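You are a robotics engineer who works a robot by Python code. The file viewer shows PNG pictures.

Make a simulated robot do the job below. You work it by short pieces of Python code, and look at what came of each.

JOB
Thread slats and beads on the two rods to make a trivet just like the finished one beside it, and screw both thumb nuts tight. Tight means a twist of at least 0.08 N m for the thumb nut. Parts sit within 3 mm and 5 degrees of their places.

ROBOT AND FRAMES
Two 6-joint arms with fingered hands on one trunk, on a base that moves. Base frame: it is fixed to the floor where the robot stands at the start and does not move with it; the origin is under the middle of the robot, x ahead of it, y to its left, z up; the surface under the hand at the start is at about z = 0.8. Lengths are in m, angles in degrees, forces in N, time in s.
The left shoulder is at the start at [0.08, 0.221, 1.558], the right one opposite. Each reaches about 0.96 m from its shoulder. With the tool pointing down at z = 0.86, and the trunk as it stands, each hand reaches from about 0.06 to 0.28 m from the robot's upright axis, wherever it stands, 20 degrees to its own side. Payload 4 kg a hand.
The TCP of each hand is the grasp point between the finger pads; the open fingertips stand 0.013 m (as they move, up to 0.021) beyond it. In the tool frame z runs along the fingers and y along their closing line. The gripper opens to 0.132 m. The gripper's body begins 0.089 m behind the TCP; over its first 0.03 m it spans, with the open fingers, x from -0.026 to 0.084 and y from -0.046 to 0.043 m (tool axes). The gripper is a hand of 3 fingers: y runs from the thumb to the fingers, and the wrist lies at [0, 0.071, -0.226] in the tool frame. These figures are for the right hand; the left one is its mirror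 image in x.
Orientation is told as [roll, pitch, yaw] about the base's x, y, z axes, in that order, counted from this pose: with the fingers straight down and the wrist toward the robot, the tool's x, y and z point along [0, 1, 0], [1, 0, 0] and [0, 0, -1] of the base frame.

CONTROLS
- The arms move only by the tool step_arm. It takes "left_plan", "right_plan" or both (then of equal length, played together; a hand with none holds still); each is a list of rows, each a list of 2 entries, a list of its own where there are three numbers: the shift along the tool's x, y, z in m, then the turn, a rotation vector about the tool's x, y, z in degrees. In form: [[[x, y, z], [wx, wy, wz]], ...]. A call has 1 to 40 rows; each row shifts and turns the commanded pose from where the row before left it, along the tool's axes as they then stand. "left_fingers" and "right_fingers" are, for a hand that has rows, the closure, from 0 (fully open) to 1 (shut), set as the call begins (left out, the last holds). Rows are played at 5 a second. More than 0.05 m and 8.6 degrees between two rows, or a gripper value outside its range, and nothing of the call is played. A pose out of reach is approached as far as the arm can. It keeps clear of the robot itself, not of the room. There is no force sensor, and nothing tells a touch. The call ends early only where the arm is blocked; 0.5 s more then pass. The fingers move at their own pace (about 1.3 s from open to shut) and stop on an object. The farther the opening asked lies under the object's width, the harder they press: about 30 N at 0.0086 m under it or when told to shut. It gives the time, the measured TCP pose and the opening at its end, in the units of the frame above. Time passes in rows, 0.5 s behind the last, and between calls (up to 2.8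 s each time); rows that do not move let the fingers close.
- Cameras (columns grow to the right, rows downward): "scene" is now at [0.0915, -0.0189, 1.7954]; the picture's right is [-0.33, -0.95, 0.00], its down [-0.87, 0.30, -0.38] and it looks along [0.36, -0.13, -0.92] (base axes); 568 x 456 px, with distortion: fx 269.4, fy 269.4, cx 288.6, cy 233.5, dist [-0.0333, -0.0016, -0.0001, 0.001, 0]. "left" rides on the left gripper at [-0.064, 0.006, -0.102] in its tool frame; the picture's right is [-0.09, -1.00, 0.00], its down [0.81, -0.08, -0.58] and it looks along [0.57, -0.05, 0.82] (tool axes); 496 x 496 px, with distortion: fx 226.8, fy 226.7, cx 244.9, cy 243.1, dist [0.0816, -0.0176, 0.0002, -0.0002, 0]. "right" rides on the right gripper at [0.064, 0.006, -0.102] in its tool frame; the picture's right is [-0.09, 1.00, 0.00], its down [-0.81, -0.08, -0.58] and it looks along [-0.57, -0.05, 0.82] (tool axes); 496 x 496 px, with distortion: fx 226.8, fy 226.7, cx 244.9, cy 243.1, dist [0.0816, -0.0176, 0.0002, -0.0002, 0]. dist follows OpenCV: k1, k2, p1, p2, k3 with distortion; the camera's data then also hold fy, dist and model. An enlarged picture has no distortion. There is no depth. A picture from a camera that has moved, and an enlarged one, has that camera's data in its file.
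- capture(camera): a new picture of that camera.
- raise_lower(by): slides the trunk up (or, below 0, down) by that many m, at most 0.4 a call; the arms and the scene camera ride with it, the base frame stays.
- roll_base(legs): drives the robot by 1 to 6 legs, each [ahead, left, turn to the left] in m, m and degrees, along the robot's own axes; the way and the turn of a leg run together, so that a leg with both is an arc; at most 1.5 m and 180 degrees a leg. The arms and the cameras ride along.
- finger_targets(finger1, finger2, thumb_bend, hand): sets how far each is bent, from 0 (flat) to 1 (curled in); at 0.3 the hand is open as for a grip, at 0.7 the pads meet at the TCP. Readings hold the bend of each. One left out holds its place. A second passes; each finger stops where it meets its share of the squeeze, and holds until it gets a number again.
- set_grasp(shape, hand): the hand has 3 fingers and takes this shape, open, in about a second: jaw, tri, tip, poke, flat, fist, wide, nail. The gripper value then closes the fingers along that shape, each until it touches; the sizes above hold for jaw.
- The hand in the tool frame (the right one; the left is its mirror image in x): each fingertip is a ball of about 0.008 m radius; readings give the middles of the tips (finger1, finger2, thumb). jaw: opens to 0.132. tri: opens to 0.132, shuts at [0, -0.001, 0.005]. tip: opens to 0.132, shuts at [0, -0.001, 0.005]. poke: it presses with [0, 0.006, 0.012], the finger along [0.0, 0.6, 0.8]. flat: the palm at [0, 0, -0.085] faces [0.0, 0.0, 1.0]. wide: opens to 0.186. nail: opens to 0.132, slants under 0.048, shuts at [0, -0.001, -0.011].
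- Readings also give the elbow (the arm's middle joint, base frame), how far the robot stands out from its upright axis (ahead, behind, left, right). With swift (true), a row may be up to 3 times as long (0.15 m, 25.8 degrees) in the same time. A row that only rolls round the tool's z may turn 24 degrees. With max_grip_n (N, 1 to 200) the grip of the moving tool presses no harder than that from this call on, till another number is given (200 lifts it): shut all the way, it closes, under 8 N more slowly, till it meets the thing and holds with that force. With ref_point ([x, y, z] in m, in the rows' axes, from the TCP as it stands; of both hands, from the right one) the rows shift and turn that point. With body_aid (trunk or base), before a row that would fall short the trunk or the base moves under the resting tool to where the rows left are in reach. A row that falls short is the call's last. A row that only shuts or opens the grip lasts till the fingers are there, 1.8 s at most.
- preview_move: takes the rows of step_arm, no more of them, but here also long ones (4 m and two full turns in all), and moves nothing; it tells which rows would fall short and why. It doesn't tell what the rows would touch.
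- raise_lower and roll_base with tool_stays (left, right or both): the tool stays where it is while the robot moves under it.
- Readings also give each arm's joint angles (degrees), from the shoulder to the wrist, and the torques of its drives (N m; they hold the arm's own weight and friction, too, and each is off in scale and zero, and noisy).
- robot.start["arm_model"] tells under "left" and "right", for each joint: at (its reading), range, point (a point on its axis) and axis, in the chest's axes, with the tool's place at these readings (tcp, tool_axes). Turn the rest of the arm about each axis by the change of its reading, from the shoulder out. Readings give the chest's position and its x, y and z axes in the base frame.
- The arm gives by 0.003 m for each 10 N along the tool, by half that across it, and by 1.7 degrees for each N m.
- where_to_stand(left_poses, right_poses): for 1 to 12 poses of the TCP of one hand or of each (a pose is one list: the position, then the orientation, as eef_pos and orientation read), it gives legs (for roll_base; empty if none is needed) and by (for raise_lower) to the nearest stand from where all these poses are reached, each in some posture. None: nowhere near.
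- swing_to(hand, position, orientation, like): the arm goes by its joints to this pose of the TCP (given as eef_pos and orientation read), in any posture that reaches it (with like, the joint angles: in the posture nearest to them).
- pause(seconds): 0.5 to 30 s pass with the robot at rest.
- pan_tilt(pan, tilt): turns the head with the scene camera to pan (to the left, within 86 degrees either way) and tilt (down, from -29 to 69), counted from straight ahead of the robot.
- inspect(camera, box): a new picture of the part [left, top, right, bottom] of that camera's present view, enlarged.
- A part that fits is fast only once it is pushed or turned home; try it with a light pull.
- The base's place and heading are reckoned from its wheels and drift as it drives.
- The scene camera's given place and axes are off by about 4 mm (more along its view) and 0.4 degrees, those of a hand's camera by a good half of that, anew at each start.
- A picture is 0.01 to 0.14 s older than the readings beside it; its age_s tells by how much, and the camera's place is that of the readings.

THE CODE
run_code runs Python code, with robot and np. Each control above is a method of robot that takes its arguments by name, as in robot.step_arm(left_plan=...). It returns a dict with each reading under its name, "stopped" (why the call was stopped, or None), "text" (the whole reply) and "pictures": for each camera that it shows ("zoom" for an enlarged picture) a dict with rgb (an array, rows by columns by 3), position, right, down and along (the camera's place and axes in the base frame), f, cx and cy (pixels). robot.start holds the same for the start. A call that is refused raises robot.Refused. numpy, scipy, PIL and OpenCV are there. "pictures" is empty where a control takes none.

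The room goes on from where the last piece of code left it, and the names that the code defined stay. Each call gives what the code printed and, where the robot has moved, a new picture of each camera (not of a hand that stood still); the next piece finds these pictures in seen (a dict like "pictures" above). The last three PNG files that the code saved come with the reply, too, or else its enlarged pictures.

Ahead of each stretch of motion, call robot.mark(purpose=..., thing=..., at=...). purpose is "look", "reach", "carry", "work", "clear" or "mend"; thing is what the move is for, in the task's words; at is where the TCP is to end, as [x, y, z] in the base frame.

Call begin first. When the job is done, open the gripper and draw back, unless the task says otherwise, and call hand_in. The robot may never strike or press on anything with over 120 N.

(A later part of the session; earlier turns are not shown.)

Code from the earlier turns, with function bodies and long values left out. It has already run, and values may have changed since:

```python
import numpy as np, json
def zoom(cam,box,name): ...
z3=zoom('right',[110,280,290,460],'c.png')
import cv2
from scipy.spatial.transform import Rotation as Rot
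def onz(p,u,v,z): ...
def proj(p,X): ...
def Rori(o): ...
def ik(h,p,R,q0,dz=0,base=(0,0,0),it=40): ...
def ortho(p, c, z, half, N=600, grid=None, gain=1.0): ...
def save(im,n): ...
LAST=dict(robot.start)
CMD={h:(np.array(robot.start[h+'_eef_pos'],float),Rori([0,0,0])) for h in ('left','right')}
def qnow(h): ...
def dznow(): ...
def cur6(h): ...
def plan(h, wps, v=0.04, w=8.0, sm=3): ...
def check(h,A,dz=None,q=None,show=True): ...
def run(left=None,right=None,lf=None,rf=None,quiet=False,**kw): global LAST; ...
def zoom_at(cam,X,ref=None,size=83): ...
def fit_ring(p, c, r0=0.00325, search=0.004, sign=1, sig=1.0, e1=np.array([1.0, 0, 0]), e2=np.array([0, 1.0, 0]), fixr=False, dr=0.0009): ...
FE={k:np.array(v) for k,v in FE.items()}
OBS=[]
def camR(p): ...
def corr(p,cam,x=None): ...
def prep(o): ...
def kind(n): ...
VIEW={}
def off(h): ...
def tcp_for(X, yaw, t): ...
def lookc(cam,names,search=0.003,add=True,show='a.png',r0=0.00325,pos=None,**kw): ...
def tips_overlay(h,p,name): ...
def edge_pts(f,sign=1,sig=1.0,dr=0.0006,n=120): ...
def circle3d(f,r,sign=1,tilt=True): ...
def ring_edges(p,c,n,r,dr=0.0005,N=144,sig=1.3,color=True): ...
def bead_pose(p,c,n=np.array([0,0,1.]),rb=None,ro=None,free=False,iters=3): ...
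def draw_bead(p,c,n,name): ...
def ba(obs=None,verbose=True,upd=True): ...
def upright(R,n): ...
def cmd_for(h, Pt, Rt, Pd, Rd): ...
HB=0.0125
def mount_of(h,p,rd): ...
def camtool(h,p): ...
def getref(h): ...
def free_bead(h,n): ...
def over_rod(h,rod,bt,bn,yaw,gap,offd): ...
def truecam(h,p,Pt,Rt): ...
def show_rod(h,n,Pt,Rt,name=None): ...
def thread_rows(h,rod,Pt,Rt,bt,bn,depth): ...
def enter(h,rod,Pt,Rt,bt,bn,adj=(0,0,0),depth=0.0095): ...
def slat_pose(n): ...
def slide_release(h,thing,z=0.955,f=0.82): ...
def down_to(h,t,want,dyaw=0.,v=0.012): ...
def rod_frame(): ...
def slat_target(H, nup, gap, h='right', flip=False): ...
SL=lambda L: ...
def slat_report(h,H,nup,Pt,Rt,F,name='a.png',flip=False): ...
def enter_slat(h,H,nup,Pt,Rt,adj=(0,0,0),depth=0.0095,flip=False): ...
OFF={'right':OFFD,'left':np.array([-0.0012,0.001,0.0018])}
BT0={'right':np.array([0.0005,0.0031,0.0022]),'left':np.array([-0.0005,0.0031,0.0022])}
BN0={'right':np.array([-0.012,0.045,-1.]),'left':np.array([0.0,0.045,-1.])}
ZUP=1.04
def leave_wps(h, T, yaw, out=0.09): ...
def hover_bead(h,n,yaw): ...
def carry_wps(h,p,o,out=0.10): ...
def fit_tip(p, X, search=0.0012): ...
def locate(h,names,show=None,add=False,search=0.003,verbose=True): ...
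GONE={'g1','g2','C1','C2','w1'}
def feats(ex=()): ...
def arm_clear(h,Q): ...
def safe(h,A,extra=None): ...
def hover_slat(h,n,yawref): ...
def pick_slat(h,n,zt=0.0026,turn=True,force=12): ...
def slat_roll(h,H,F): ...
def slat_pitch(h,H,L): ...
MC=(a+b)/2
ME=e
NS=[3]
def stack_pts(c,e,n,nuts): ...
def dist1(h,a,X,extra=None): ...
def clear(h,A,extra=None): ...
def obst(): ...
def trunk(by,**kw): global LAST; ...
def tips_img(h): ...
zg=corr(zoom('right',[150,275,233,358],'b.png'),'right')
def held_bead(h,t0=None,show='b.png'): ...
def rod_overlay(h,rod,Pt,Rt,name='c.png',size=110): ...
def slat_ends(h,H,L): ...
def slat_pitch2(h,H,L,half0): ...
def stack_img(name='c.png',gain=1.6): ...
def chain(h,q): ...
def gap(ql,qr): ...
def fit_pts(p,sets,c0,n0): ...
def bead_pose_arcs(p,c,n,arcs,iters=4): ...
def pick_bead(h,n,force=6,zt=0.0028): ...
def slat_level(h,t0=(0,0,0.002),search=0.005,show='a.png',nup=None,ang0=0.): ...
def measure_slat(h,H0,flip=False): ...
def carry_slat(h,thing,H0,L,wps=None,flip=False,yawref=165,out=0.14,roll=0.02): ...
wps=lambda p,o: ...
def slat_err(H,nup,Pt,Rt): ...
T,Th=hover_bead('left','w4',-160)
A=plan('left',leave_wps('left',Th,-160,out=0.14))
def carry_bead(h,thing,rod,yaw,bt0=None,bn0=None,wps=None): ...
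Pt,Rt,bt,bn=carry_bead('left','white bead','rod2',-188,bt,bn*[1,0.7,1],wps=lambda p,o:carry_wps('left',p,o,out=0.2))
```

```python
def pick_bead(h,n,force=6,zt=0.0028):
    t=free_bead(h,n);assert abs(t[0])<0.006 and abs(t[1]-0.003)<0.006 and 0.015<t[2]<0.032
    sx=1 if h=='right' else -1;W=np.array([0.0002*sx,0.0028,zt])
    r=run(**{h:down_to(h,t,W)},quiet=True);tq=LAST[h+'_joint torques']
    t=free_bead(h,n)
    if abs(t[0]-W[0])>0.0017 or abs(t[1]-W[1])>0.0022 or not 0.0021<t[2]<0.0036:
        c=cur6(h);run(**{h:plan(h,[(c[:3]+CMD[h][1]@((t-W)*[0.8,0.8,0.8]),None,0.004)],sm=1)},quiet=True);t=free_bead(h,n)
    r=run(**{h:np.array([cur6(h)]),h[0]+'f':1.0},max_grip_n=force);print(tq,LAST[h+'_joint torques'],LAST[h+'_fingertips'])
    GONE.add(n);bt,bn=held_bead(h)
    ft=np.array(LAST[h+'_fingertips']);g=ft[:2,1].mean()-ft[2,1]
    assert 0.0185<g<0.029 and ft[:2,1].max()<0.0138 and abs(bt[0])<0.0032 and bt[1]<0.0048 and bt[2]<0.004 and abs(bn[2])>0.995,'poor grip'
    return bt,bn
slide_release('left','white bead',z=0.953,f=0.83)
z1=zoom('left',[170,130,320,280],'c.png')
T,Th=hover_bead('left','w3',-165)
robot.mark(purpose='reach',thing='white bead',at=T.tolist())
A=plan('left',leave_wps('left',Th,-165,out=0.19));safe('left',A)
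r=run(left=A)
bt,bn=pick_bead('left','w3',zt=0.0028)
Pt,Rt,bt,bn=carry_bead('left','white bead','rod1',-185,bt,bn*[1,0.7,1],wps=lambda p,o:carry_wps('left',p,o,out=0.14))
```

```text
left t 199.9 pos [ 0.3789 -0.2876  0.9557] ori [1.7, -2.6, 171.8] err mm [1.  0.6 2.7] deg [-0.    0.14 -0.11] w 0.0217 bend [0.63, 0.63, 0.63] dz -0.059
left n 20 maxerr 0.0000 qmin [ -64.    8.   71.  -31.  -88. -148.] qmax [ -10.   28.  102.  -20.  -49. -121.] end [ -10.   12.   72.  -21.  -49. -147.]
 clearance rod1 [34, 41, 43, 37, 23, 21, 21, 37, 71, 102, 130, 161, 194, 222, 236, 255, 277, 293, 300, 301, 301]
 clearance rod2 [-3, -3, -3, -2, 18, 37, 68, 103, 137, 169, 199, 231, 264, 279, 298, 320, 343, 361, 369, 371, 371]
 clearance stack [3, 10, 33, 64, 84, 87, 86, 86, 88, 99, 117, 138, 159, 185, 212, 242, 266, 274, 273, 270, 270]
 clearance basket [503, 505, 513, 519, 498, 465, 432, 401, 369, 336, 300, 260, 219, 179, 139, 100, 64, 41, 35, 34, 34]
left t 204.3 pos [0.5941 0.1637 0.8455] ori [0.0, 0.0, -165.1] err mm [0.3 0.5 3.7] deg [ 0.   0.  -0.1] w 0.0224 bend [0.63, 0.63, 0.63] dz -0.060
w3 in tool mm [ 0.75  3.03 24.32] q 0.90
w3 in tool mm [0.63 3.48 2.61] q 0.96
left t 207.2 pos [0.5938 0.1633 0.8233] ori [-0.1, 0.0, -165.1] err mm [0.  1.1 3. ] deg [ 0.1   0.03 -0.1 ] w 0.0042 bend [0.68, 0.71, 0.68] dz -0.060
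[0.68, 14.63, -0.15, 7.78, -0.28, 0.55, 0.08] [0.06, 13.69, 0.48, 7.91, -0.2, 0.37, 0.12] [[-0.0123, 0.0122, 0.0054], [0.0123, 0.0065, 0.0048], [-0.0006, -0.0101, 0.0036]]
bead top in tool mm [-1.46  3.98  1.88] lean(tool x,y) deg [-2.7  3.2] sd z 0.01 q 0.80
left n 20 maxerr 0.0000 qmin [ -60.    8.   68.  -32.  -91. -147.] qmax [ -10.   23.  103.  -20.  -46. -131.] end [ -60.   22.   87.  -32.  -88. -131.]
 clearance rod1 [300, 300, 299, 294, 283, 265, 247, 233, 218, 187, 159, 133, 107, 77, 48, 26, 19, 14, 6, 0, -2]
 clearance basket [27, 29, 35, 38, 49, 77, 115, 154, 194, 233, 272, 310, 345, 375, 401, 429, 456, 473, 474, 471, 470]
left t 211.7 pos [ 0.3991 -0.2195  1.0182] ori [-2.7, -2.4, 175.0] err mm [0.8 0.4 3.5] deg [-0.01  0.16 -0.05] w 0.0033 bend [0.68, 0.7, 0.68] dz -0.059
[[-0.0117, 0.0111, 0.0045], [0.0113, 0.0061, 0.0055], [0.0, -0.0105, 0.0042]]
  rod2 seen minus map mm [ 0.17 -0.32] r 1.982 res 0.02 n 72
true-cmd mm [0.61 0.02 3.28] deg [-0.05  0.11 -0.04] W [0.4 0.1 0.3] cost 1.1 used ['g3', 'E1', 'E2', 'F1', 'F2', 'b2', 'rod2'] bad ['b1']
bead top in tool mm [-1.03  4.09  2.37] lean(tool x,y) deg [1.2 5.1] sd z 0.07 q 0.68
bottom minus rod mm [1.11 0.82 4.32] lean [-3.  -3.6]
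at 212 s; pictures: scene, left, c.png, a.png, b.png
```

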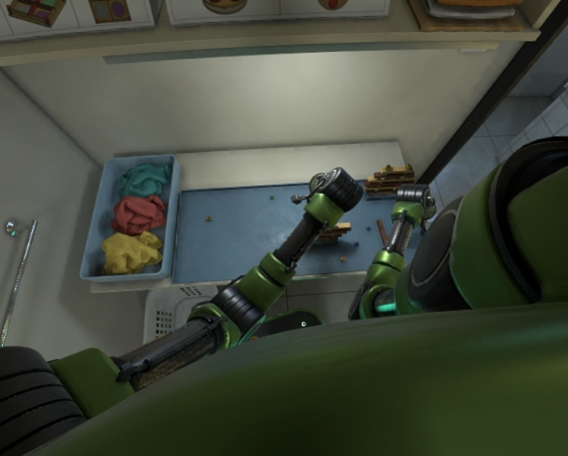

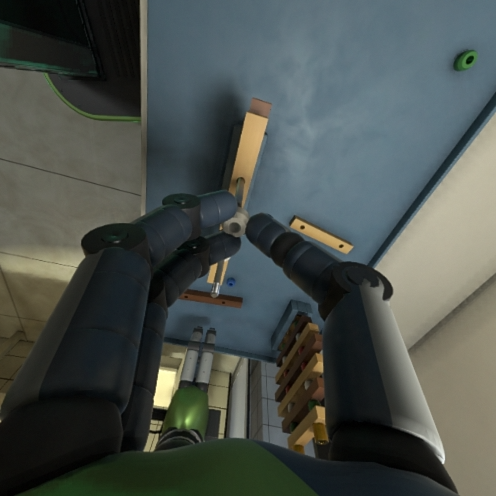

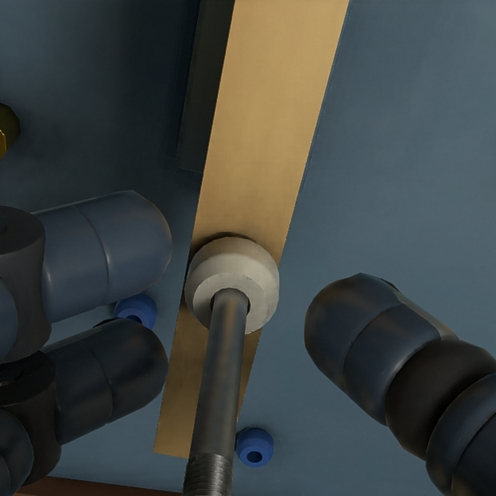

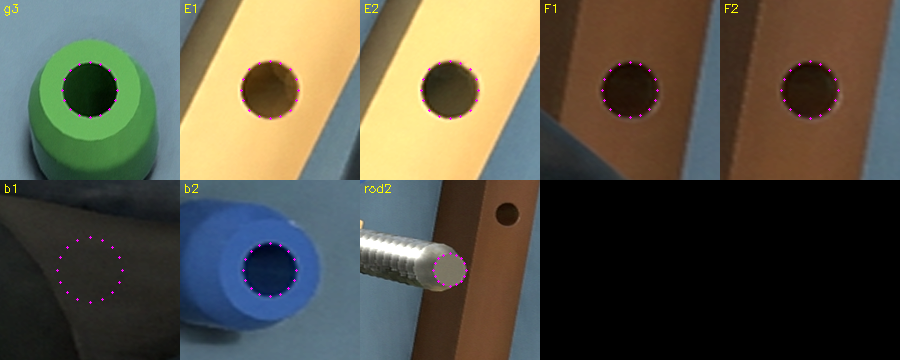

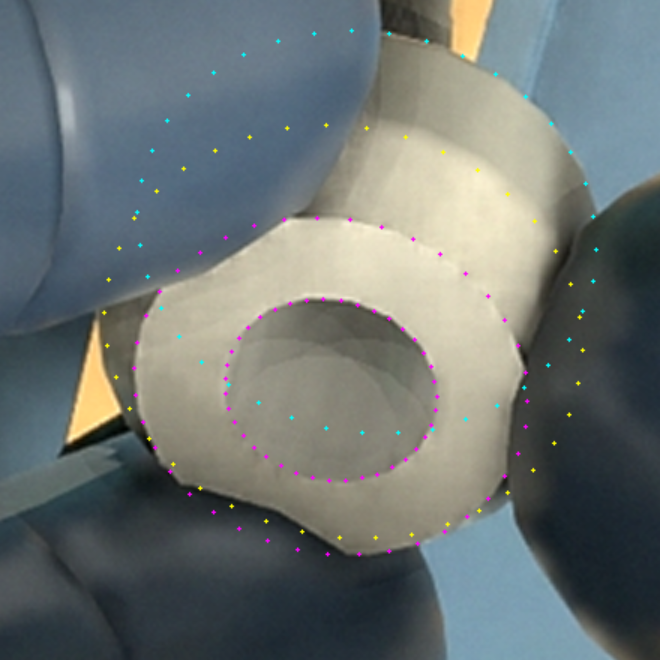

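```python
def enter2(h,rod,Pt,Rt,bt,bn):
    e=Pt+Rt@(bt-HB*bn)-FE[rod];lean=np.degrees(np.hypot(*(Rt@bn)[:2]));adj=np.zeros(3)
    if np.hypot(e[0],e[1])>1.3e-3 or lean>3:
        Rd=upright(Rt,bn);Pd=FE[rod]+[0,0,0.0025]-Rd@(bt-HB*bn);p,o=cmd_for(h,Pt,Rt,Pd,Rd)
        run(**{h:plan(h,[(p,o,0.002)],w=2.5,sm=2)},quiet=True)
        Pt,Rt=locate(h,feats([rod]));bt,bn=held_bead(h,bt,show=None);e=Pt+Rt@(bt-HB*bn)-FE[rod];print('now',(e*1000).round(2))
        assert np.hypot(e[0],e[1])<0.0018;adj=np.r_[0.3*e[:2],0]
    enter(h,rod,Pt,Rt,bt,bn,adj=adj)
enter2('left','rod1',Pt,Rt,bt,bn)
```

```text
rod2 seen minus map mm [ 0.21 -0.67] r 1.972 res 0.02 n 72
true-cmd mm [0.77 0.4  3.21] deg [ 0.13 -0.02 -0.06] W [ 0.3  1.8 -1.5] cost 4.6 used ['E1', 'E2', 'F1', 'F2', 'b2', 'rod2'] bad ['b1']
bead top in tool mm [-0.82  4.1   2.71] lean(tool x,y) deg [0.8 4.7] sd z 0.28 q 0.60
now [0.03 0.12 2.1 ]
left t 214.0 pos [ 0.3982 -0.2206  1.004 ] ori [1.1, -4.7, 174.6] err mm [ 0.3 -0.7  2.8] deg [-0.18  0.03 -0.22] w 0.0032 bend [0.68, 0.7, 0.69] dz -0.059
[0.9, 15.99, 0.09, 7.48, -0.35, 0.25, 0.16]
at 214 s; pictures: scene, left, b.png
```

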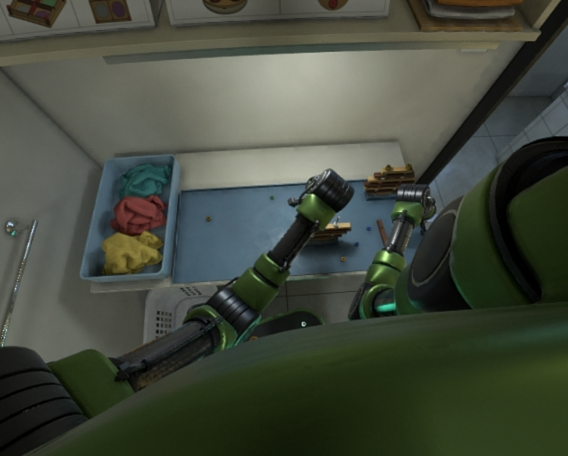

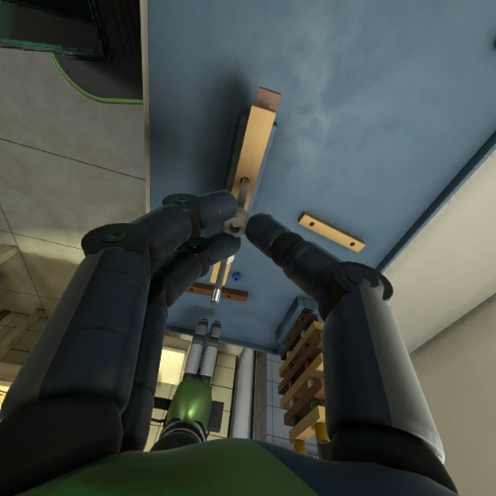

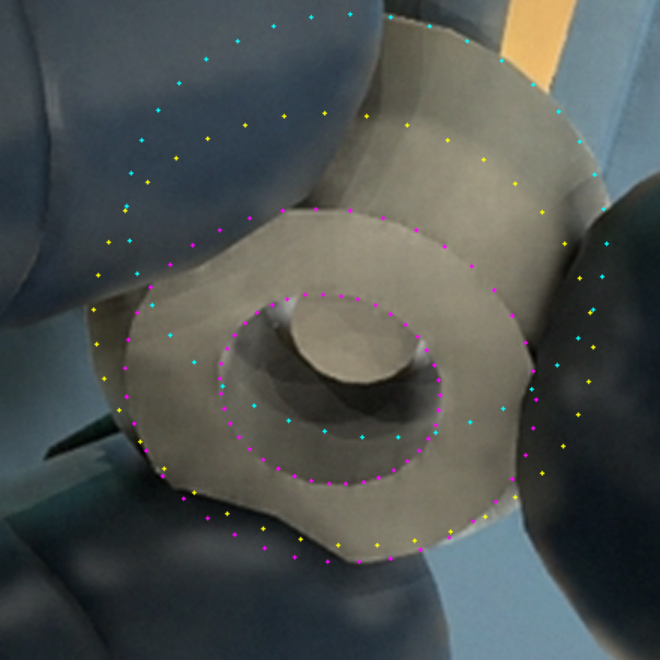

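```python
slide_release('left','white bead',z=0.954,f=0.82)
z1=zoom('left',[170,130,320,280],'c.png')
N1=np.array([0.5988,0.1195,0.8245])
T=tcp_for(N1,-135,(0,0.0025));T[2]=0.823
print(ik('left',T,Rori([0,0,-135]),[-15,22,50,-44,-55,-100],dznow()))
robot.mark(purpose='reach',thing='thumb nut',at=T.tolist())
A=plan('left',leave_wps('left',T-OFF['left']+[0,0,0.026],-135,out=0.14));safe('left',A)
r=run(left=A)
T,Th,yaw=hover_slat('right','F',80)
robot.mark(purpose='reach',thing='dark slat',at=T.tolist())
A=plan('right',[(Th+[0,0,0.006],yaw,0.025),(Th,yaw,0.008)],sm=2);safe('right',A)
r=run(right=A)
H0=pick_slat('right','F',zt=0.0023)
half0=slat_ends('right',H0,0.14)[1];print(half0)
```

```text
left t 216.4 pos [ 0.3982 -0.2203  0.9563] ori [1.2, -4.7, 174.8] err mm [ 0.3 -0.4  2.3] deg [-0.28  0.03 -0.01] w 0.023 bend [0.62, 0.63, 0.63] dz -0.059
(array([ -17.5839,   20.7431,   56.3873,  -39.9546,  -62.6728, -103.0517]), np.float64(4.783725228828628e-08))
left n 18 maxerr 0.0000 qmin [ -58.   13.   62.  -39.  -92. -132.] qmax [ -18.   22.   99.  -27.  -66. -106.] end [ -18.   19.   62.  -39.  -66. -106.]
 clearance rod1 [-3, -3, -3, -3, 18, 31, 57, 85, 110, 136, 164, 195, 202, 217, 236, 251, 257, 257, 257]
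 clearance stack [4, 11, 32, 63, 83, 88, 88, 95, 110, 125, 138, 158, 182, 208, 234, 239, 234, 231, 230]
left t 220.4 pos [0.599  0.1209 0.8487] ori [0.1, -0.1, -135.0] err mm [-1.6 -0.8  2.7] deg [-0.14 -0.    0.  ] w 0.0233 bend [0.62, 0.63, 0.63] dz -0.059
right n 5 maxerr 0.0000 qmin [  37.  -10.   94.  -37.  -72. -117.] qmax [  44.   -4.   98.  -35.  -69. -109.] end [  37.  -10.   97.  -37.  -71. -109.]
right t 221.9 pos [ 0.3181 -0.4785  0.8453] ori [0.0, 0.0, 79.9] err mm [-3.   0.1  1.7] deg [0.   0.   0.01] w 0.0261 bend [0.62, 0.62, 0.62] dz -0.059
holes in tool mm [34.01  0.39 24.89] [-35.99   0.39  24.78] ang 0.00 r [3.5   3.509] res [0.07, 0.03]
holes in tool mm [35.22 -0.86  2.38] [-34.78  -0.88   2.24] ang 0.01 r [3.51 3.51] res [0.06, 0.03]
right t 224.3 pos [ 0.3202 -0.4759  0.8224] ori [0.0, 0.0, 79.9] err mm [-2.   2.2  1.4] deg [0.   0.   0.01] w 0.0122 bend [0.66, 0.67, 0.66] dz -0.059
[0.08, 6.23, -0.65, 7.08, -0.54, 0.0, -0.07] [0.1, 5.22, 0.68, 8.15, -0.36, 0.03, -0.06] [[0.0126, 0.0135, 0.0051], [-0.012, 0.013, 0.0059], [0.0002, -0.0138, 0.0031]]
holes in tool mm [35.33  1.02  2.12] [-34.65  -0.28   2.03] ang 1.06 r [3.553 3.504] res [0.05, 0.04]
{1: 0.06981999999999976, -1: 0.06973999999999973}
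at 224 s; pictures: scene, right, left, c.png, a.png
```

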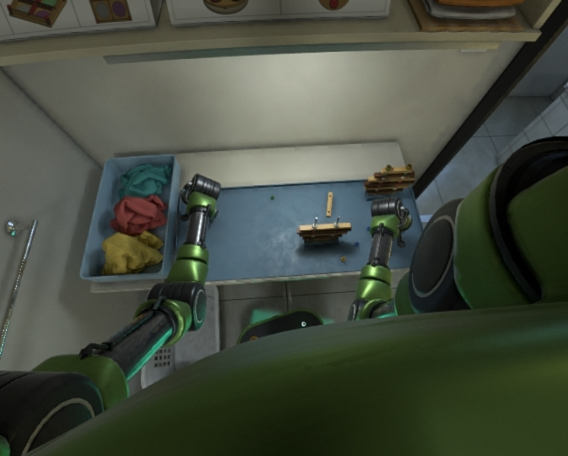

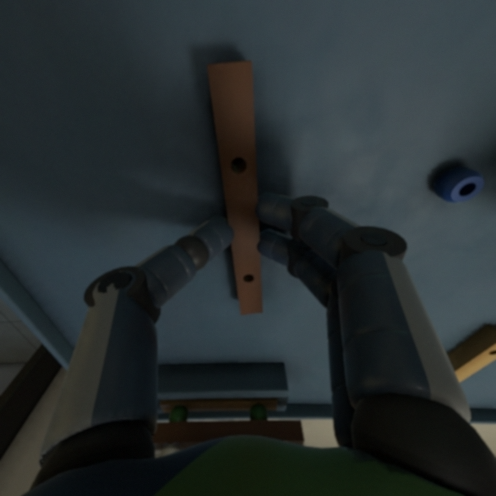

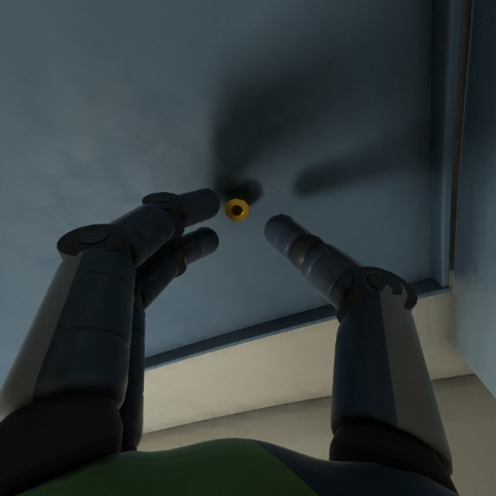

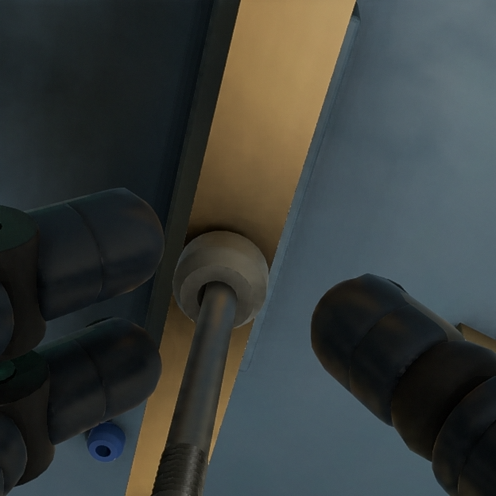

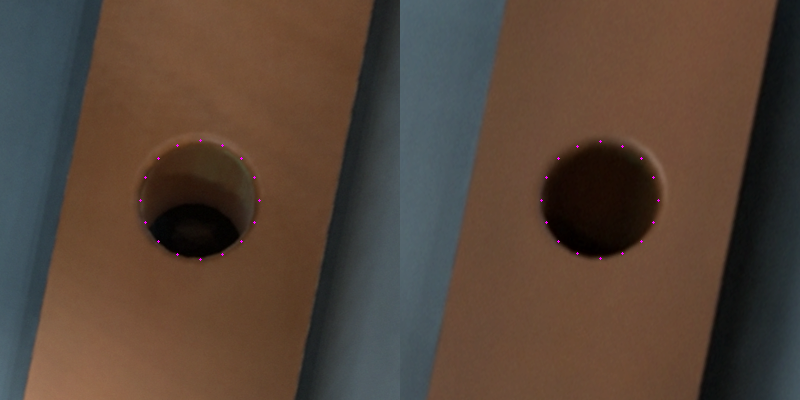

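```python
OFF['right']=np.array([-0.0013,0.0006,0.0016])
c=cur6('right')
wps=lambda p,o:[(c[:3]+[0,0,0.025],None,0.012),([0.33,-0.46,0.95],95),([0.365,-0.37,ZUP-0.003],128),(p+[0,0,0.024],o-[0,0,1.5],0.035),(p,o,0.01)]
Pt,Rt,H,nup=carry_slat('right','dark slat',H0,0.14,wps,roll=0.025)
H2=slat_pitch2('right',H,0.14,half0);print(LAST['right_joint angles'])
z1=zoom('right',[120,0,360,345],'b.png')
```

```text
right n 18 maxerr 0.0000 qmin [   4.  -18.   93.  -38.  -83. -171.] qmax [  36.   -9.  137.   -6.  -69. -107.] end [   4.  -18.  134.   -6.  -78. -171.]
 clearance rod1 [135, 135, 136, 136, 138, 146, 158, 144, 125, 111, 89, 61, 36, 23, 21, 15, 7, 1, -1]
 clearance rod2 [66, 66, 67, 69, 78, 99, 94, 74, 58, 53, 40, 27, 22, 22, 21, 15, 7, 1, 0]
right t 228.4 pos [ 0.3845 -0.2515  1.0203] ori [0.0, -1.5, 166.4] err mm [-2.9  1.1  2.8] deg [ 0.06  0.05 -0.02] w 0.0122 bend [0.67, 0.67, 0.66] dz -0.060
true-cmd mm [-2.91  1.23  2.22] deg [ 0.13  0.04 -0.05] W [-0.1 -1.   0.4] cost 1.2 used ['g3', 'E1', 'E2'] bad []
holes in tool mm [35.13  0.82  2.45] [-34.83  -1.51   2.36] ang 1.91 r [3.771 3.54 ] res [0.03, 0.03]
moved in grip mm [[-0.21, -0.2, 0.33], [-0.18, -1.23, 0.33]]
hole bottom offset mm 0.0 -0.55 score 10.7
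rod2 hole bottom minus tip mm [-1.18  0.73  5.72]
rod1 hole bottom minus tip mm [-0.1   0.51  5.83]
ends {1: 0.07018000000000003, -1: 0.06939999999999999} {1: 0.06981999999999976, -1: 0.06973999999999973} holes [[35.43, 0.88, 1.43], [-34.53, -1.48, 2.05]] pitch deg -0.50
[3.7, -18.6, 0.0, 134.9, -6.2, -78.1, -170.9]
at 228 s; pictures: scene, right, a.png, b.png
```

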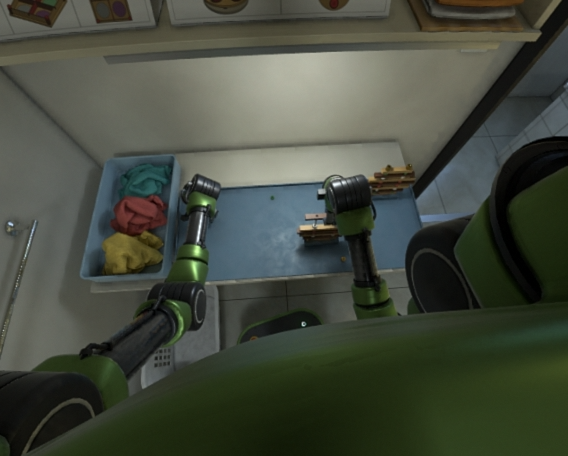

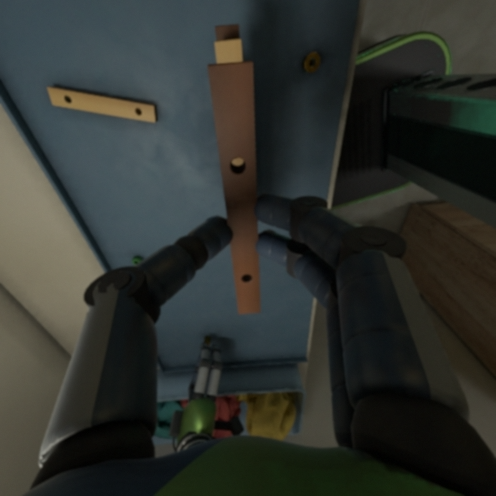

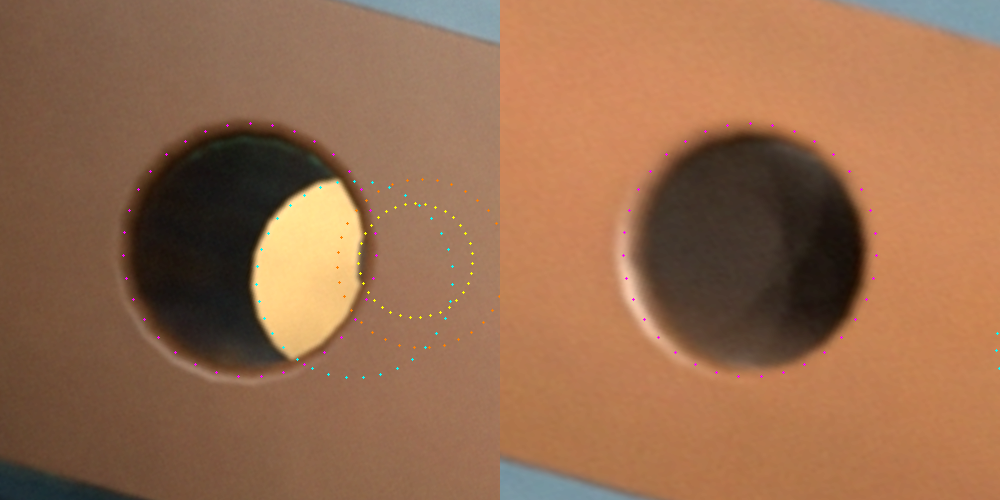

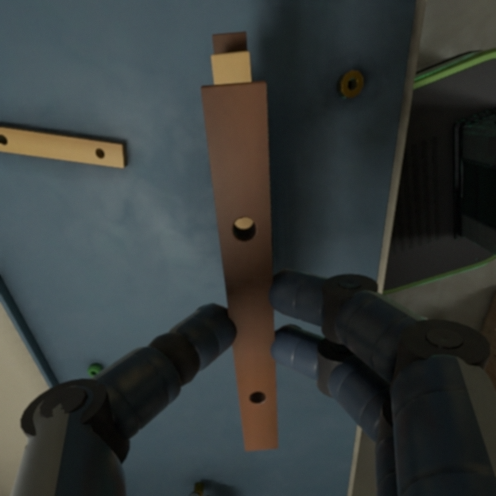

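```python
Hm=(H+H2)/2
Pd,Rd=slat_target(Hm,nup,0.0025);p,o=cmd_for('right',Pt,Rt,Pd+[0,-0.0004,0],Rd);print(p,o)
A=plan('right',[(p,o,0.002)],w=2,sm=2);Q,E=check('right',A);print(Q[-1])
o[2]=min(o[2],167.0);A=plan('right',[(p,o,0.002)],w=2,sm=2);Q,E=check('right',A);print(Q[-1]);assert E.max()<0.003
run(right=A);print(LAST['right_joint angles'])
Pt,Rt,H,nup=measure_slat('right',Hm)
```

```text
[ 0.3884 -0.2535  1.0139] [ -0.1912  -2.5263 167.3291]
right n 3 maxerr 0.0015 qmin [   4.  -18.  133.   -6.  -79. -172.] qmax [   5.  -17.  134.   -5.  -78. -171.] end [   5.  -17.  133.   -5.  -79. -172.]
[   4.5037  -17.2702  132.9456   -4.9108  -78.5145 -172.    ]
right n 3 maxerr 0.0001 qmin [   4.  -18.  133.   -6.  -79. -172.] qmax [   4.  -17.  134.   -5.  -78. -171.] end [   4.  -17.  133.   -5.  -79. -172.]
[   4.4246  -17.2628  132.9396   -5.162   -78.5483 -172.    ]
right t 229.6 pos [ 0.3847 -0.2528  1.0161] ori [-0.2, -2.3, 167.1] err mm [-3.7  0.7  2.2] deg [-0.04 -0.22  0.1 ] w 0.0122 bend [0.67, 0.67, 0.66] dz -0.060
[4.4, -18.1, 0.0, 134.0, -5.2, -78.5, -172.1]
true-cmd mm [-2.71  1.04  2.52] deg [-0.17 -0.06 -0.01] W [-0.6 -0.9  0.5] cost 1.4 used ['g3', 'E1', 'E2'] bad []
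holes in tool mm [35.21  0.84  2.01] [-34.75  -1.49   2.27] ang 1.91 r [3.732 3.534] res [0.03, 0.03]
moved in grip mm [[-0.07, -0.01, 0.07], [-0.07, 0.0, 0.07]]
hole bottom offset mm 0.0 -0.55 score 10.0
rod2 hole bottom minus tip mm [ 0.08 -0.53  2.89]
rod1 hole bottom minus tip mm [ 0.42 -0.55  2.58]
at 230 s; pictures: scene, right, a.png
```

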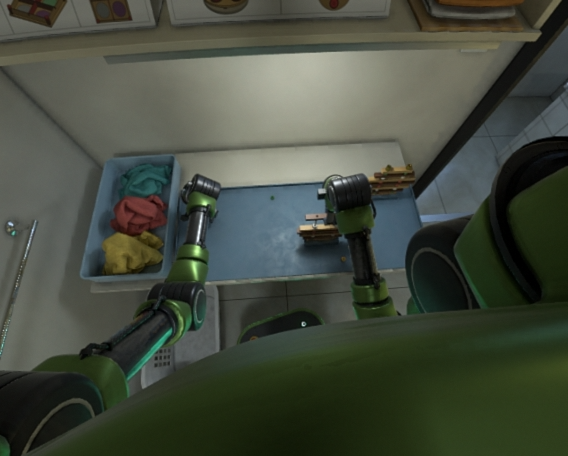

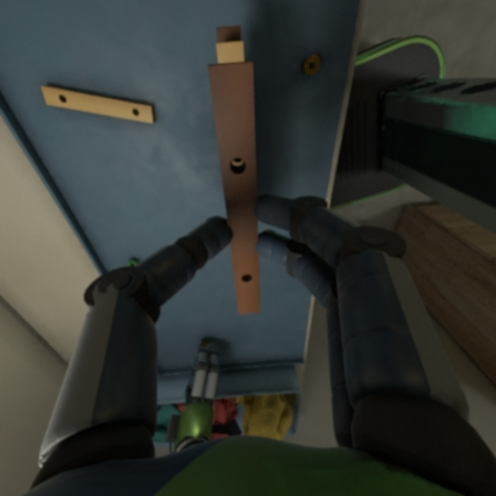

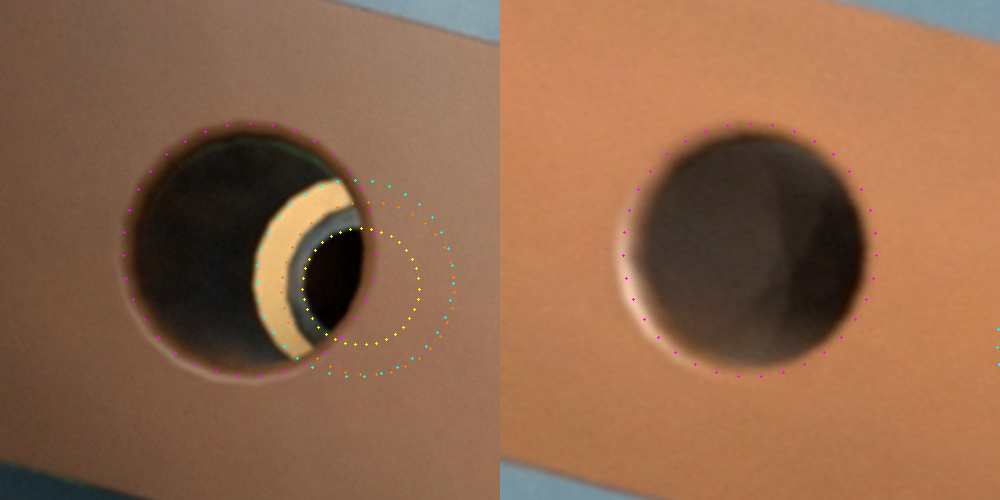

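```python
def hole_imgs(h,H):
    ref=getref(h);P,R=camtool(h,ref);T=[]
    for Hh in H:
        c=P+R@Hh;p=corr(zoom_at(h,c,ref),h);im=ortho(p,c,c[2],0.0075,400,None,2.0)
        for t in np.linspace(0,6.283,36):cv2.circle(im,(int(200+0.0038/0.015*400*np.cos(t)),int(200+0.0038/0.015*400*np.sin(t))),1,(255,0,255),-1)
        T.append(im)
    save(np.hstack(T),'a.png')
c=cur6('right');d=np.array([-0.0001,0.0003,0])
run(right=plan('right',[(c[:3]+d+[0,0,-0.0012],None,0.002),(c[:3]+d+[0,0,-0.0125],None,0.004)],sm=2));print(LAST['right_joint torques'])
hole_imgs('right',H)
```

```text
right t 231.2 pos [ 0.3854 -0.254   1.0035] ori [-0.2, -2.3, 167.1] err mm [-2.9 -0.8  2.1] deg [-0.04 -0.22  0.1 ] w 0.0121 bend [0.67, 0.67, 0.66] dz -0.060
[-0.54, 3.99, -0.3, 8.52, -0.1, 0.25, -0.05]
at 231 s; pictures: scene, right, a.png
```

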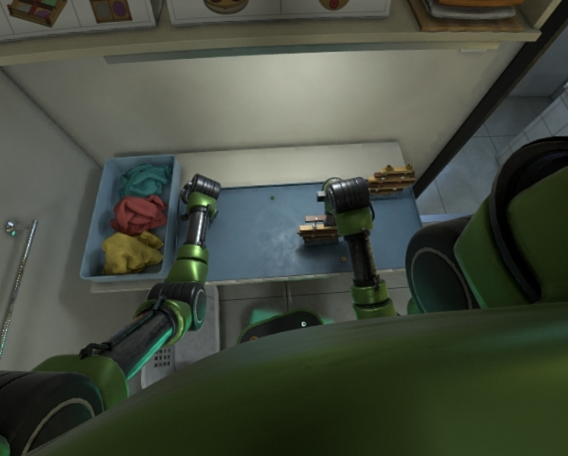

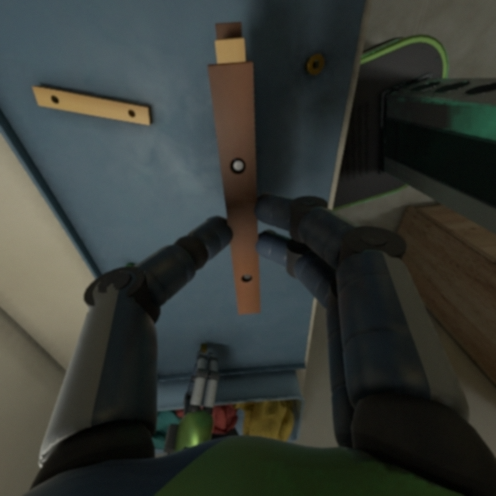

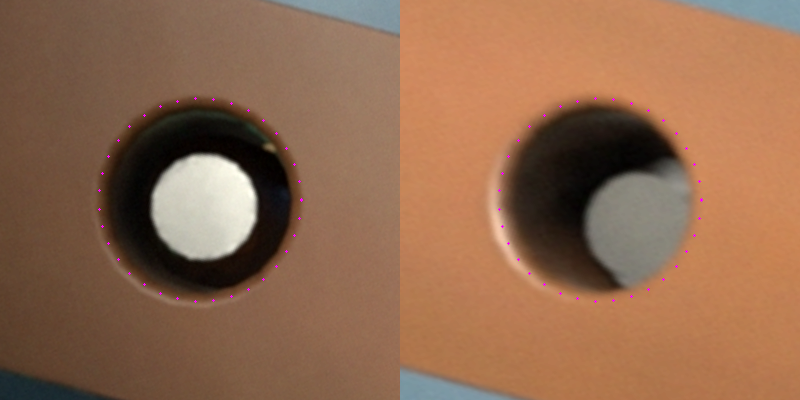

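```python
slide_release('right','dark slat',z=0.962,f=0.82);NS[0]=6
z1=zoom('right',[140,40,360,300],'c.png')
T,Th=hover_bead('right','g3',150)
robot.mark(purpose='reach',thing='green bead',at=T.tolist())
A=plan('right',leave_wps('right',Th,150,out=0.07));safe('right',A)
r=run(right=A,rf=0.83)
bt,bn=pick_bead('right','g3',zt=0.0027)
Pt,Rt,bt,bn=carry_bead('right','green bead','rod1',150,bt,bn*[1,0.8,1],wps=lambda p,o:carry_wps('right',p,o,out=0.07))
```

```text
right t 233.7 pos [ 0.3861 -0.2531  0.9636] ori [-0.2, -2.3, 167.1] err mm [-2.2  0.1  1.6] deg [-0.04 -0.22  0.1 ] w 0.0223 bend [0.63, 0.63, 0.63] dz -0.060
right n 14 maxerr 0.0000 qmin [ -14.  -19.   64.  -33.  -83. -172.] qmax [   4.   18.  134.   -5.  -56. -124.] end [ -14.   18.   64.  -33.  -56. -124.]
 clearance rod1 [7, 7, 8, 9, 19, 23, 37, 49, 78, 102, 119, 124, 122, 121, 120]
 clearance rod2 [6, 6, 8, 17, 37, 62, 88, 110, 115, 130, 152, 173, 184, 185, 185]
 clearance stack [0, 0, 17, 45, 60, 59, 58, 56, 59, 79, 101, 120, 114, 108, 107]
right t 237.2 pos [ 0.6116 -0.1362  0.8449] ori [0.1, -0.1, 150.2] err mm [-2.2  2.1  1.7] deg [-0.04  0.14  0.2 ] w 0.0214 bend [0.63, 0.63, 0.64] dz -0.060
g3 in tool mm [ 0.89  2.52 24.91] q 0.85
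g3 in tool mm [0.24 2.41 1.88] q 0.91
g3 in tool mm [-0.36  2.56  2.85] q 0.91
right t 241.2 pos [ 0.6127 -0.1383  0.8236] ori [0.1, -0.1, 150.2] err mm [-1.3  1.   2. ] deg [-0.04  0.14  0.2 ] w 0.0029 bend [0.68, 0.68, 0.69] dz -0.060
[-0.25, 13.22, 0.56, 6.97, -0.28, 0.22, -0.13] [-0.07, 13.12, 0.18, 8.34, -0.15, 0.05, -0.1] [[0.0129, 0.0108, 0.0062], [-0.0123, 0.0103, 0.0062], [0.0005, -0.0107, 0.0043]]
bead top in tool mm [0.44 3.66 2.58] lean(tool x,y) deg [-0.5  2.9] sd z 0.07 q 0.80
right n 16 maxerr 0.0000 qmin [ -14.  -14.   59.  -34.  -90. -149.] qmax [  -6.   19.  133.  -21.  -53. -121.] end [  -6.  -14.  131.  -21.  -85. -148.]
 clearance rod1 [117, 117, 118, 119, 122, 118, 104, 96, 77, 65, 40, 24, 22, 16, 8, 2, 1]
right t 244.9 pos [ 0.3955 -0.222   1.019 ] ori [-0.7, -2.4, 150.0] err mm [-3.7 -1.5  2.2] deg [ 0.2  -0.03 -0.02] w 0.0029 bend [0.68, 0.68, 0.69] dz -0.061
[[0.0129, 0.0108, 0.0062], [-0.0114, 0.0111, 0.0048], [0.0005, -0.0107, 0.0043]]
  rod2 seen minus map mm [-0.18 -0.36] r 1.999 res 0.01 n 72
true-cmd mm [-2.41  0.22  1.88] deg [ 0.1   0.08 -0.18] W [ 0.3 -0.6  0.2] cost 1.5 used ['E1', 'E2', 'rod2'] bad []
bead top in tool mm [0.68 3.67 2.25] lean(tool x,y) deg [1.2 3.4] sd z 0.03 q 0.82
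bottom minus rod mm [-0.86 -0.36  5.12] lean [-1.7 -1. ]
at 245 s; pictures: scene, right, c.png, a.png, b.png
```

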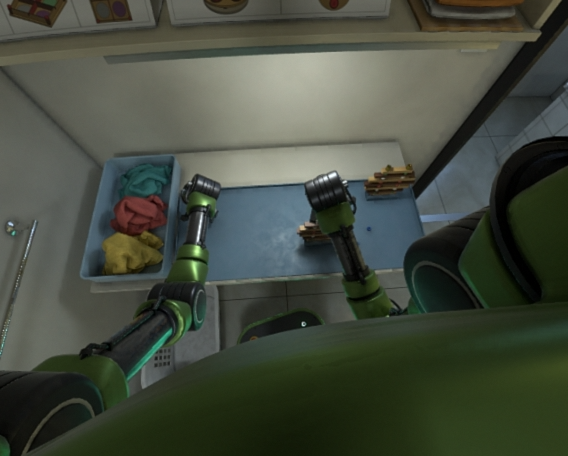

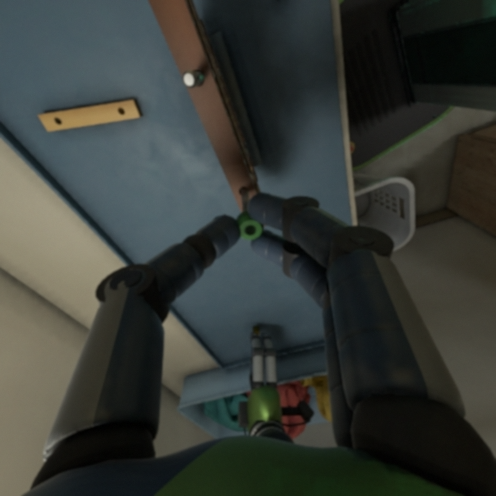

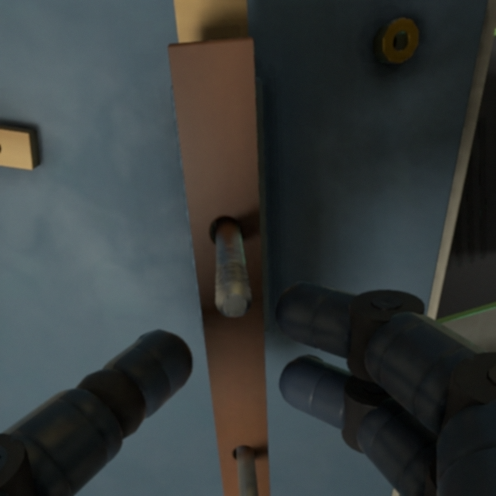

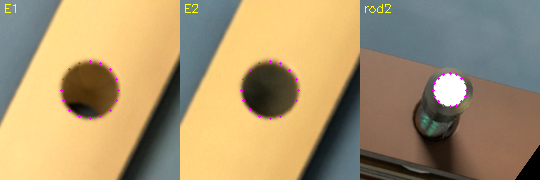

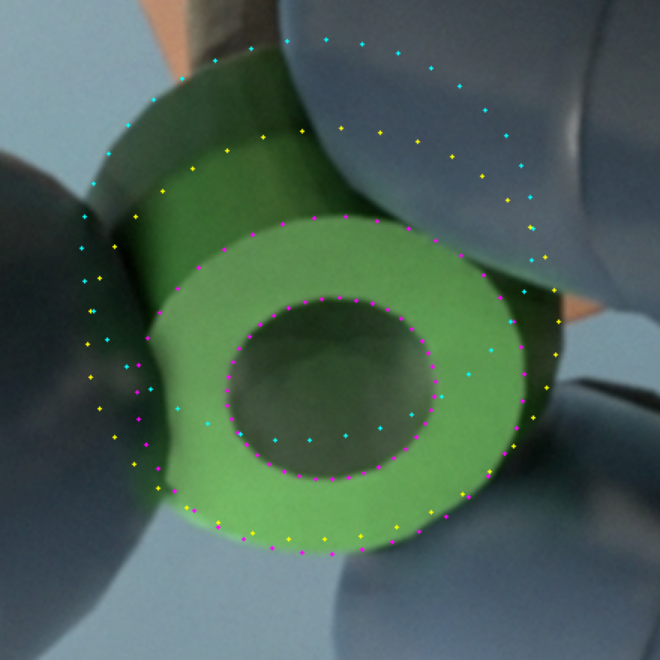

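```python
enter('right','rod1',Pt,Rt,bt,bn)
def viewcam(p,cam,v):
    q=corr(p.get('raw',p),cam);W=VIEW[v];Rc=Rot.from_rotvec(W[3:]).as_matrix()@camR(q)
    q.update(position=q['position']+W[:3],right=Rc[:,0],down=Rc[:,1],along=Rc[:,2]);return q
v5=[o['view'] for o in OBS if o.get('lowres')][0]
pz=viewcam(z3,'right',v5)
f=fit_ring(pz,onz(pz,290,261,0.82),search=0.004,dr=0.0015);print(f['c'],f['r'],f['res'])
G4=f['c'].copy()
n_m=np.array([-ME[1],ME[0],0]);print('behind model',(G4-MC)@n_m,'along',(G4-MC)@ME)
im=ortho(pz,G4,0.82,0.07,700,0.02,1.6);save(im,'a.png')
pg=corr(zg['raw'],'right');im=cv2.resize(np.clip(pg['rgb']*2.2,0,255).astype('u1'),None,fx=1.3,fy=1.3)
for r_,d in((0.0076,0.0031),(0.0076,0.0095),(0.0061,0.0125)):
    for t in np.linspace(0,6.283,30):
        u=proj(pg,G4+[r_*np.cos(t),r_*np.sin(t),-d])*1.3;cv2.circle(im,(int(u[0]),int(u[1])),1,(255,0,255),-1)
save(im,'c.png')
```

```text
right t 246.6 pos [ 0.3982 -0.2205  1.0049] ori [1.1, -3.4, 149.7] err mm [-2.3 -0.6  2.8] deg [ 0.15  0.04 -0.23] w 0.0031 bend [0.68, 0.68, 0.69] dz -0.061
[-0.57, 4.51, 0.3, 7.61, -0.14, 0.34, 0.03]
[ 0.5063 -0.6161  0.82  ] 0.0028544994756277216 0.19014365993597937
behind model 0.03746184119706731 along 0.06099171168669578
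at 247 s; pictures: scene, right, b.png, a.png, c.png
```

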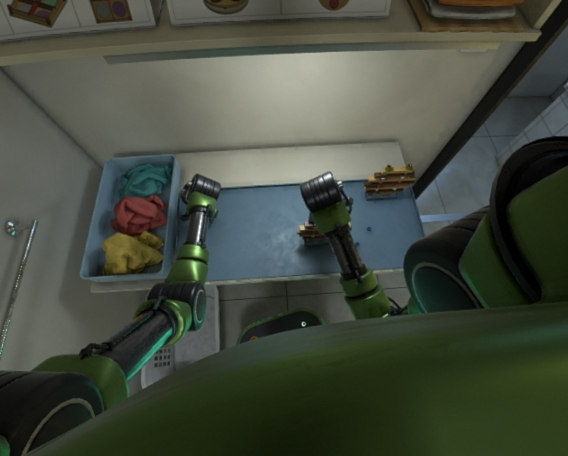

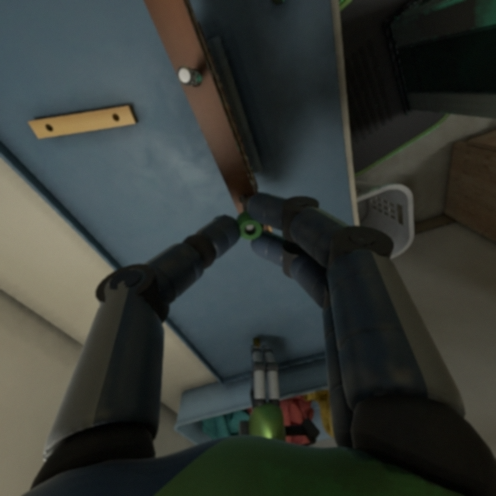

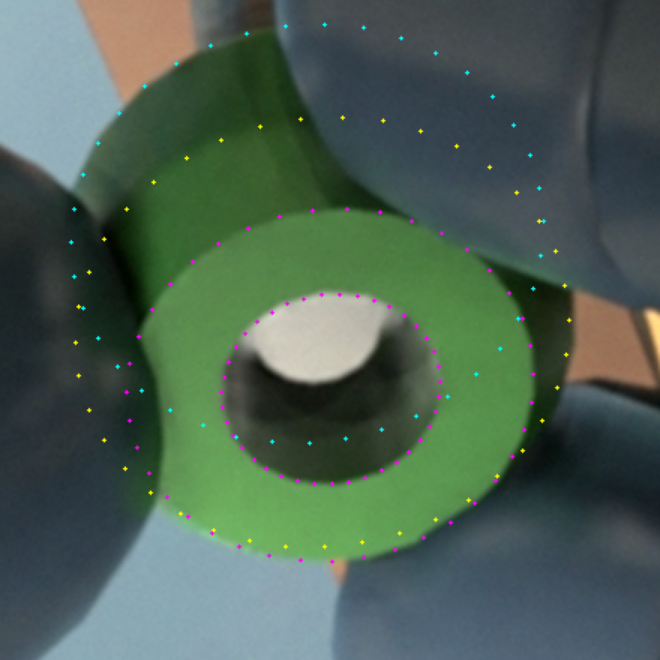

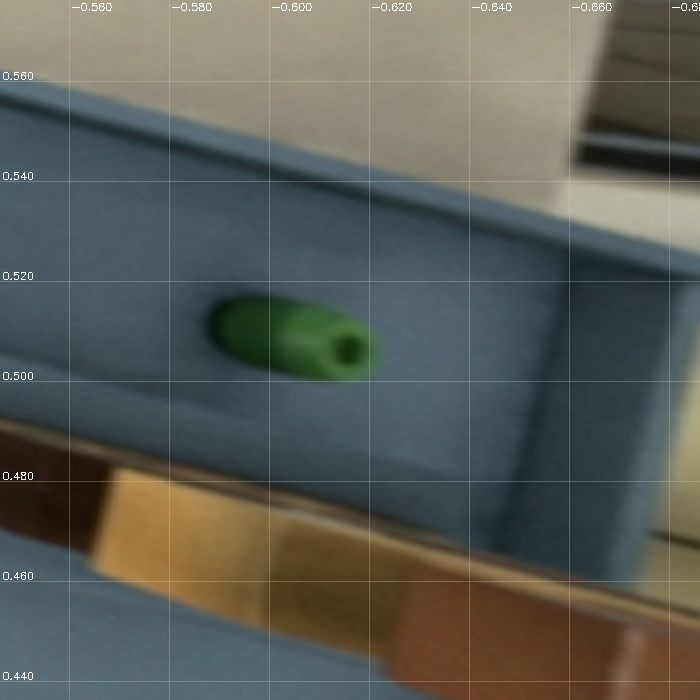

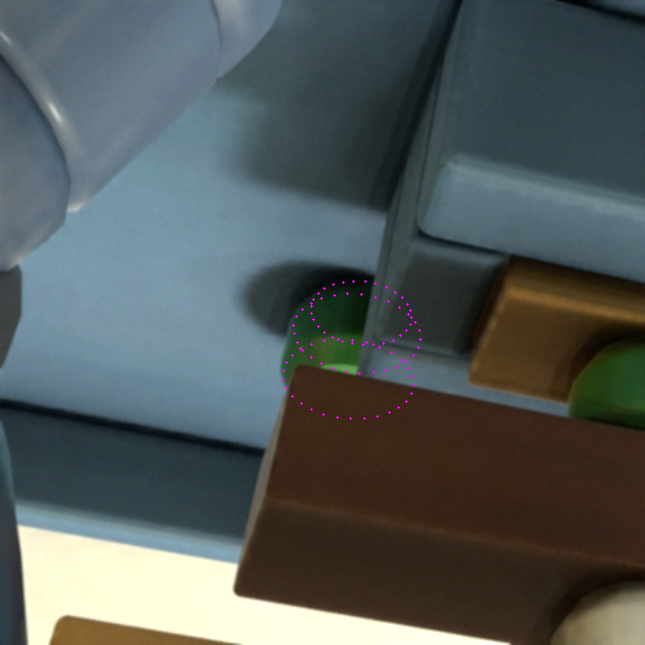

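```python
slide_release('right','green bead',z=0.9765,f=0.83)
z1=zoom('right',[170,140,320,290],'c.png')
FE['g4']=np.array([0.5063,-0.6165,0.82])
def Rg4(tilt,yaw=-104.6):
    ax=np.array([np.cos(np.radians(-104.6)),np.sin(np.radians(-104.6)),0])
    R=Rot.from_rotvec(-np.radians(tilt)*ax).as_matrix()@Rori([0,0,yaw]);return R
print('top leans to',-Rg4(5)[:,2])
for dz in(-0.06,-0.12,-0.16,-0.2):
    for z in(0.823,0.88,0.94,1.0,1.04):
        q,e=ik('right',np.r_[FE['g4'][:2],z],Rg4(4),[50,35,40,35,-90,50],dz);print(dz,z,q.round(),round(e,4))
for dz in(-0.06,-0.16):
  for yaw in(-175,-160,-145,-130):
    for z in(0.975,1.04):
        q,e=ik('right',np.r_[FE['rod2'][:2],z],Rori([0,0,yaw]),[20,-15,125,30,-80,135],dz);print('rod2',dz,yaw,z,q.round(),round(e,4))
pH=corr(zoom('scene',[165,160,260,236],'a.png'),'scene')
```

```text
right t 249.0 pos [ 0.3972 -0.2193  0.9783] ori [1.0, -3.3, 149.7] err mm [-3.3  0.6  1.8] deg [ 0.19 -0.1  -0.24] w 0.0225 bend [0.63, 0.63, 0.63] dz -0.061
top leans to [ 0.0843 -0.022   0.9962]
-0.06 0.823 [ 48.  54.   2.  29. -84.  47.] 0.0601
-0.06 0.88 [ 48.  57.   2.  30. -87.  49.] 0.0283
-0.06 0.94 [  48.   48.   29.   31. -103.   58.] 0.0
-0.06 1.0 [  48.   44.   47.   34. -115.   66.] 0.0
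-0.06 1.04 [  48.   44.   54.   36. -115.   71.] 0.0272
-0.12 0.823 [ 48.  57.   2.  30. -87.  49.] 0.0267
-0.12 0.88 [  48.   48.   29.   31. -103.   58.] 0.0
-0.12 0.94 [  48.   44.   47.   34. -115.   66.] 0.0
-0.12 1.0 [  48.   44.   57.   37. -115.   73.] 0.0408
-0.12 1.04 [  48.   46.   62.   40. -115.   77.] 0.0656
-0.16 0.823 [ 48.  55.  13.  31. -94.  53.] 0.0003
-0.16 0.88 [  48.   45.   43.   33. -111.   64.] 0.0
-0.16 0.94 [  48.   44.   54.   36. -115.   71.] 0.0272
-0.16 1.0 [  48.   46.   62.   40. -115.   77.] 0.0656
-0.16 1.04 [  48.   48.   65.   43. -115.   82.] 0.0877
-0.2 0.823 [  48.   46.   38.   32. -108.   62.] 0.0
-0.2 0.88 [  48.   44.   51.   35. -115.   68.] 0.0128
-0.2 0.94 [  48.   45.   60.   38. -115.   75.] 0.0535
-0.2 1.0 [  48.   48.   65.   43. -115.   82.] 0.0877
-0.2 1.04 [  49.   50.   68.   46. -115.   86.] 0.107
rod2 -0.06 -175 0.975 [ 17. -21. 129.  15. -70. 157.] 0.0
rod2 -0.06 -175 1.04 [ 17. -18. 138.  14. -82. 160.] 0.0
rod2 -0.06 -160 0.975 [ 21. -20. 127.  26. -77. 140.] 0.0
rod2 -0.06 -160 1.04 [ 21. -16. 136.  25. -88. 145.] 0.0
rod2 -0.06 -145 0.975 [ 24. -17. 126.  33. -86. 126.] 0.0
rod2 -0.06 -145 1.04 [ 24. -14. 134.  34. -96. 132.] 0.0
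rod2 -0.06 -130 0.975 [ 25. -15. 124.  39. -95. 113.] 0.0
rod2 -0.06 -130 1.04 [  25.  -11.  132.   40. -105.  121.] 0.0
rod2 -0.16 -175 0.975 [ 17. -15. 142.  14. -89. 162.] 0.0
rod2 -0.16 -175 1.04 [  17.   -7.  147.   15. -103.  166.] 0.0075
rod2 -0.16 -160 0.975 [ 21. -13. 140.  25. -94. 148.] 0.0
rod2 -0.16 -160 1.04 [  21.   -5.  147.   26. -107.  155.] 0.0
rod2 -0.16 -145 0.975 [  24.  -11.  138.   34. -102.  136.] 0.0
rod2 -0.16 -145 1.04 [  24.   -3.  145.   37. -113.  145.] 0.0
rod2 -0.16 -130 0.975 [  25.   -8.  136.   41. -110.  126.] 0.0
rod2 -0.16 -130 1.04 [  25.   -0.  142.   46. -115.  136.] 0.0256
at 249 s; pictures: scene, right, c.png, a.png
```

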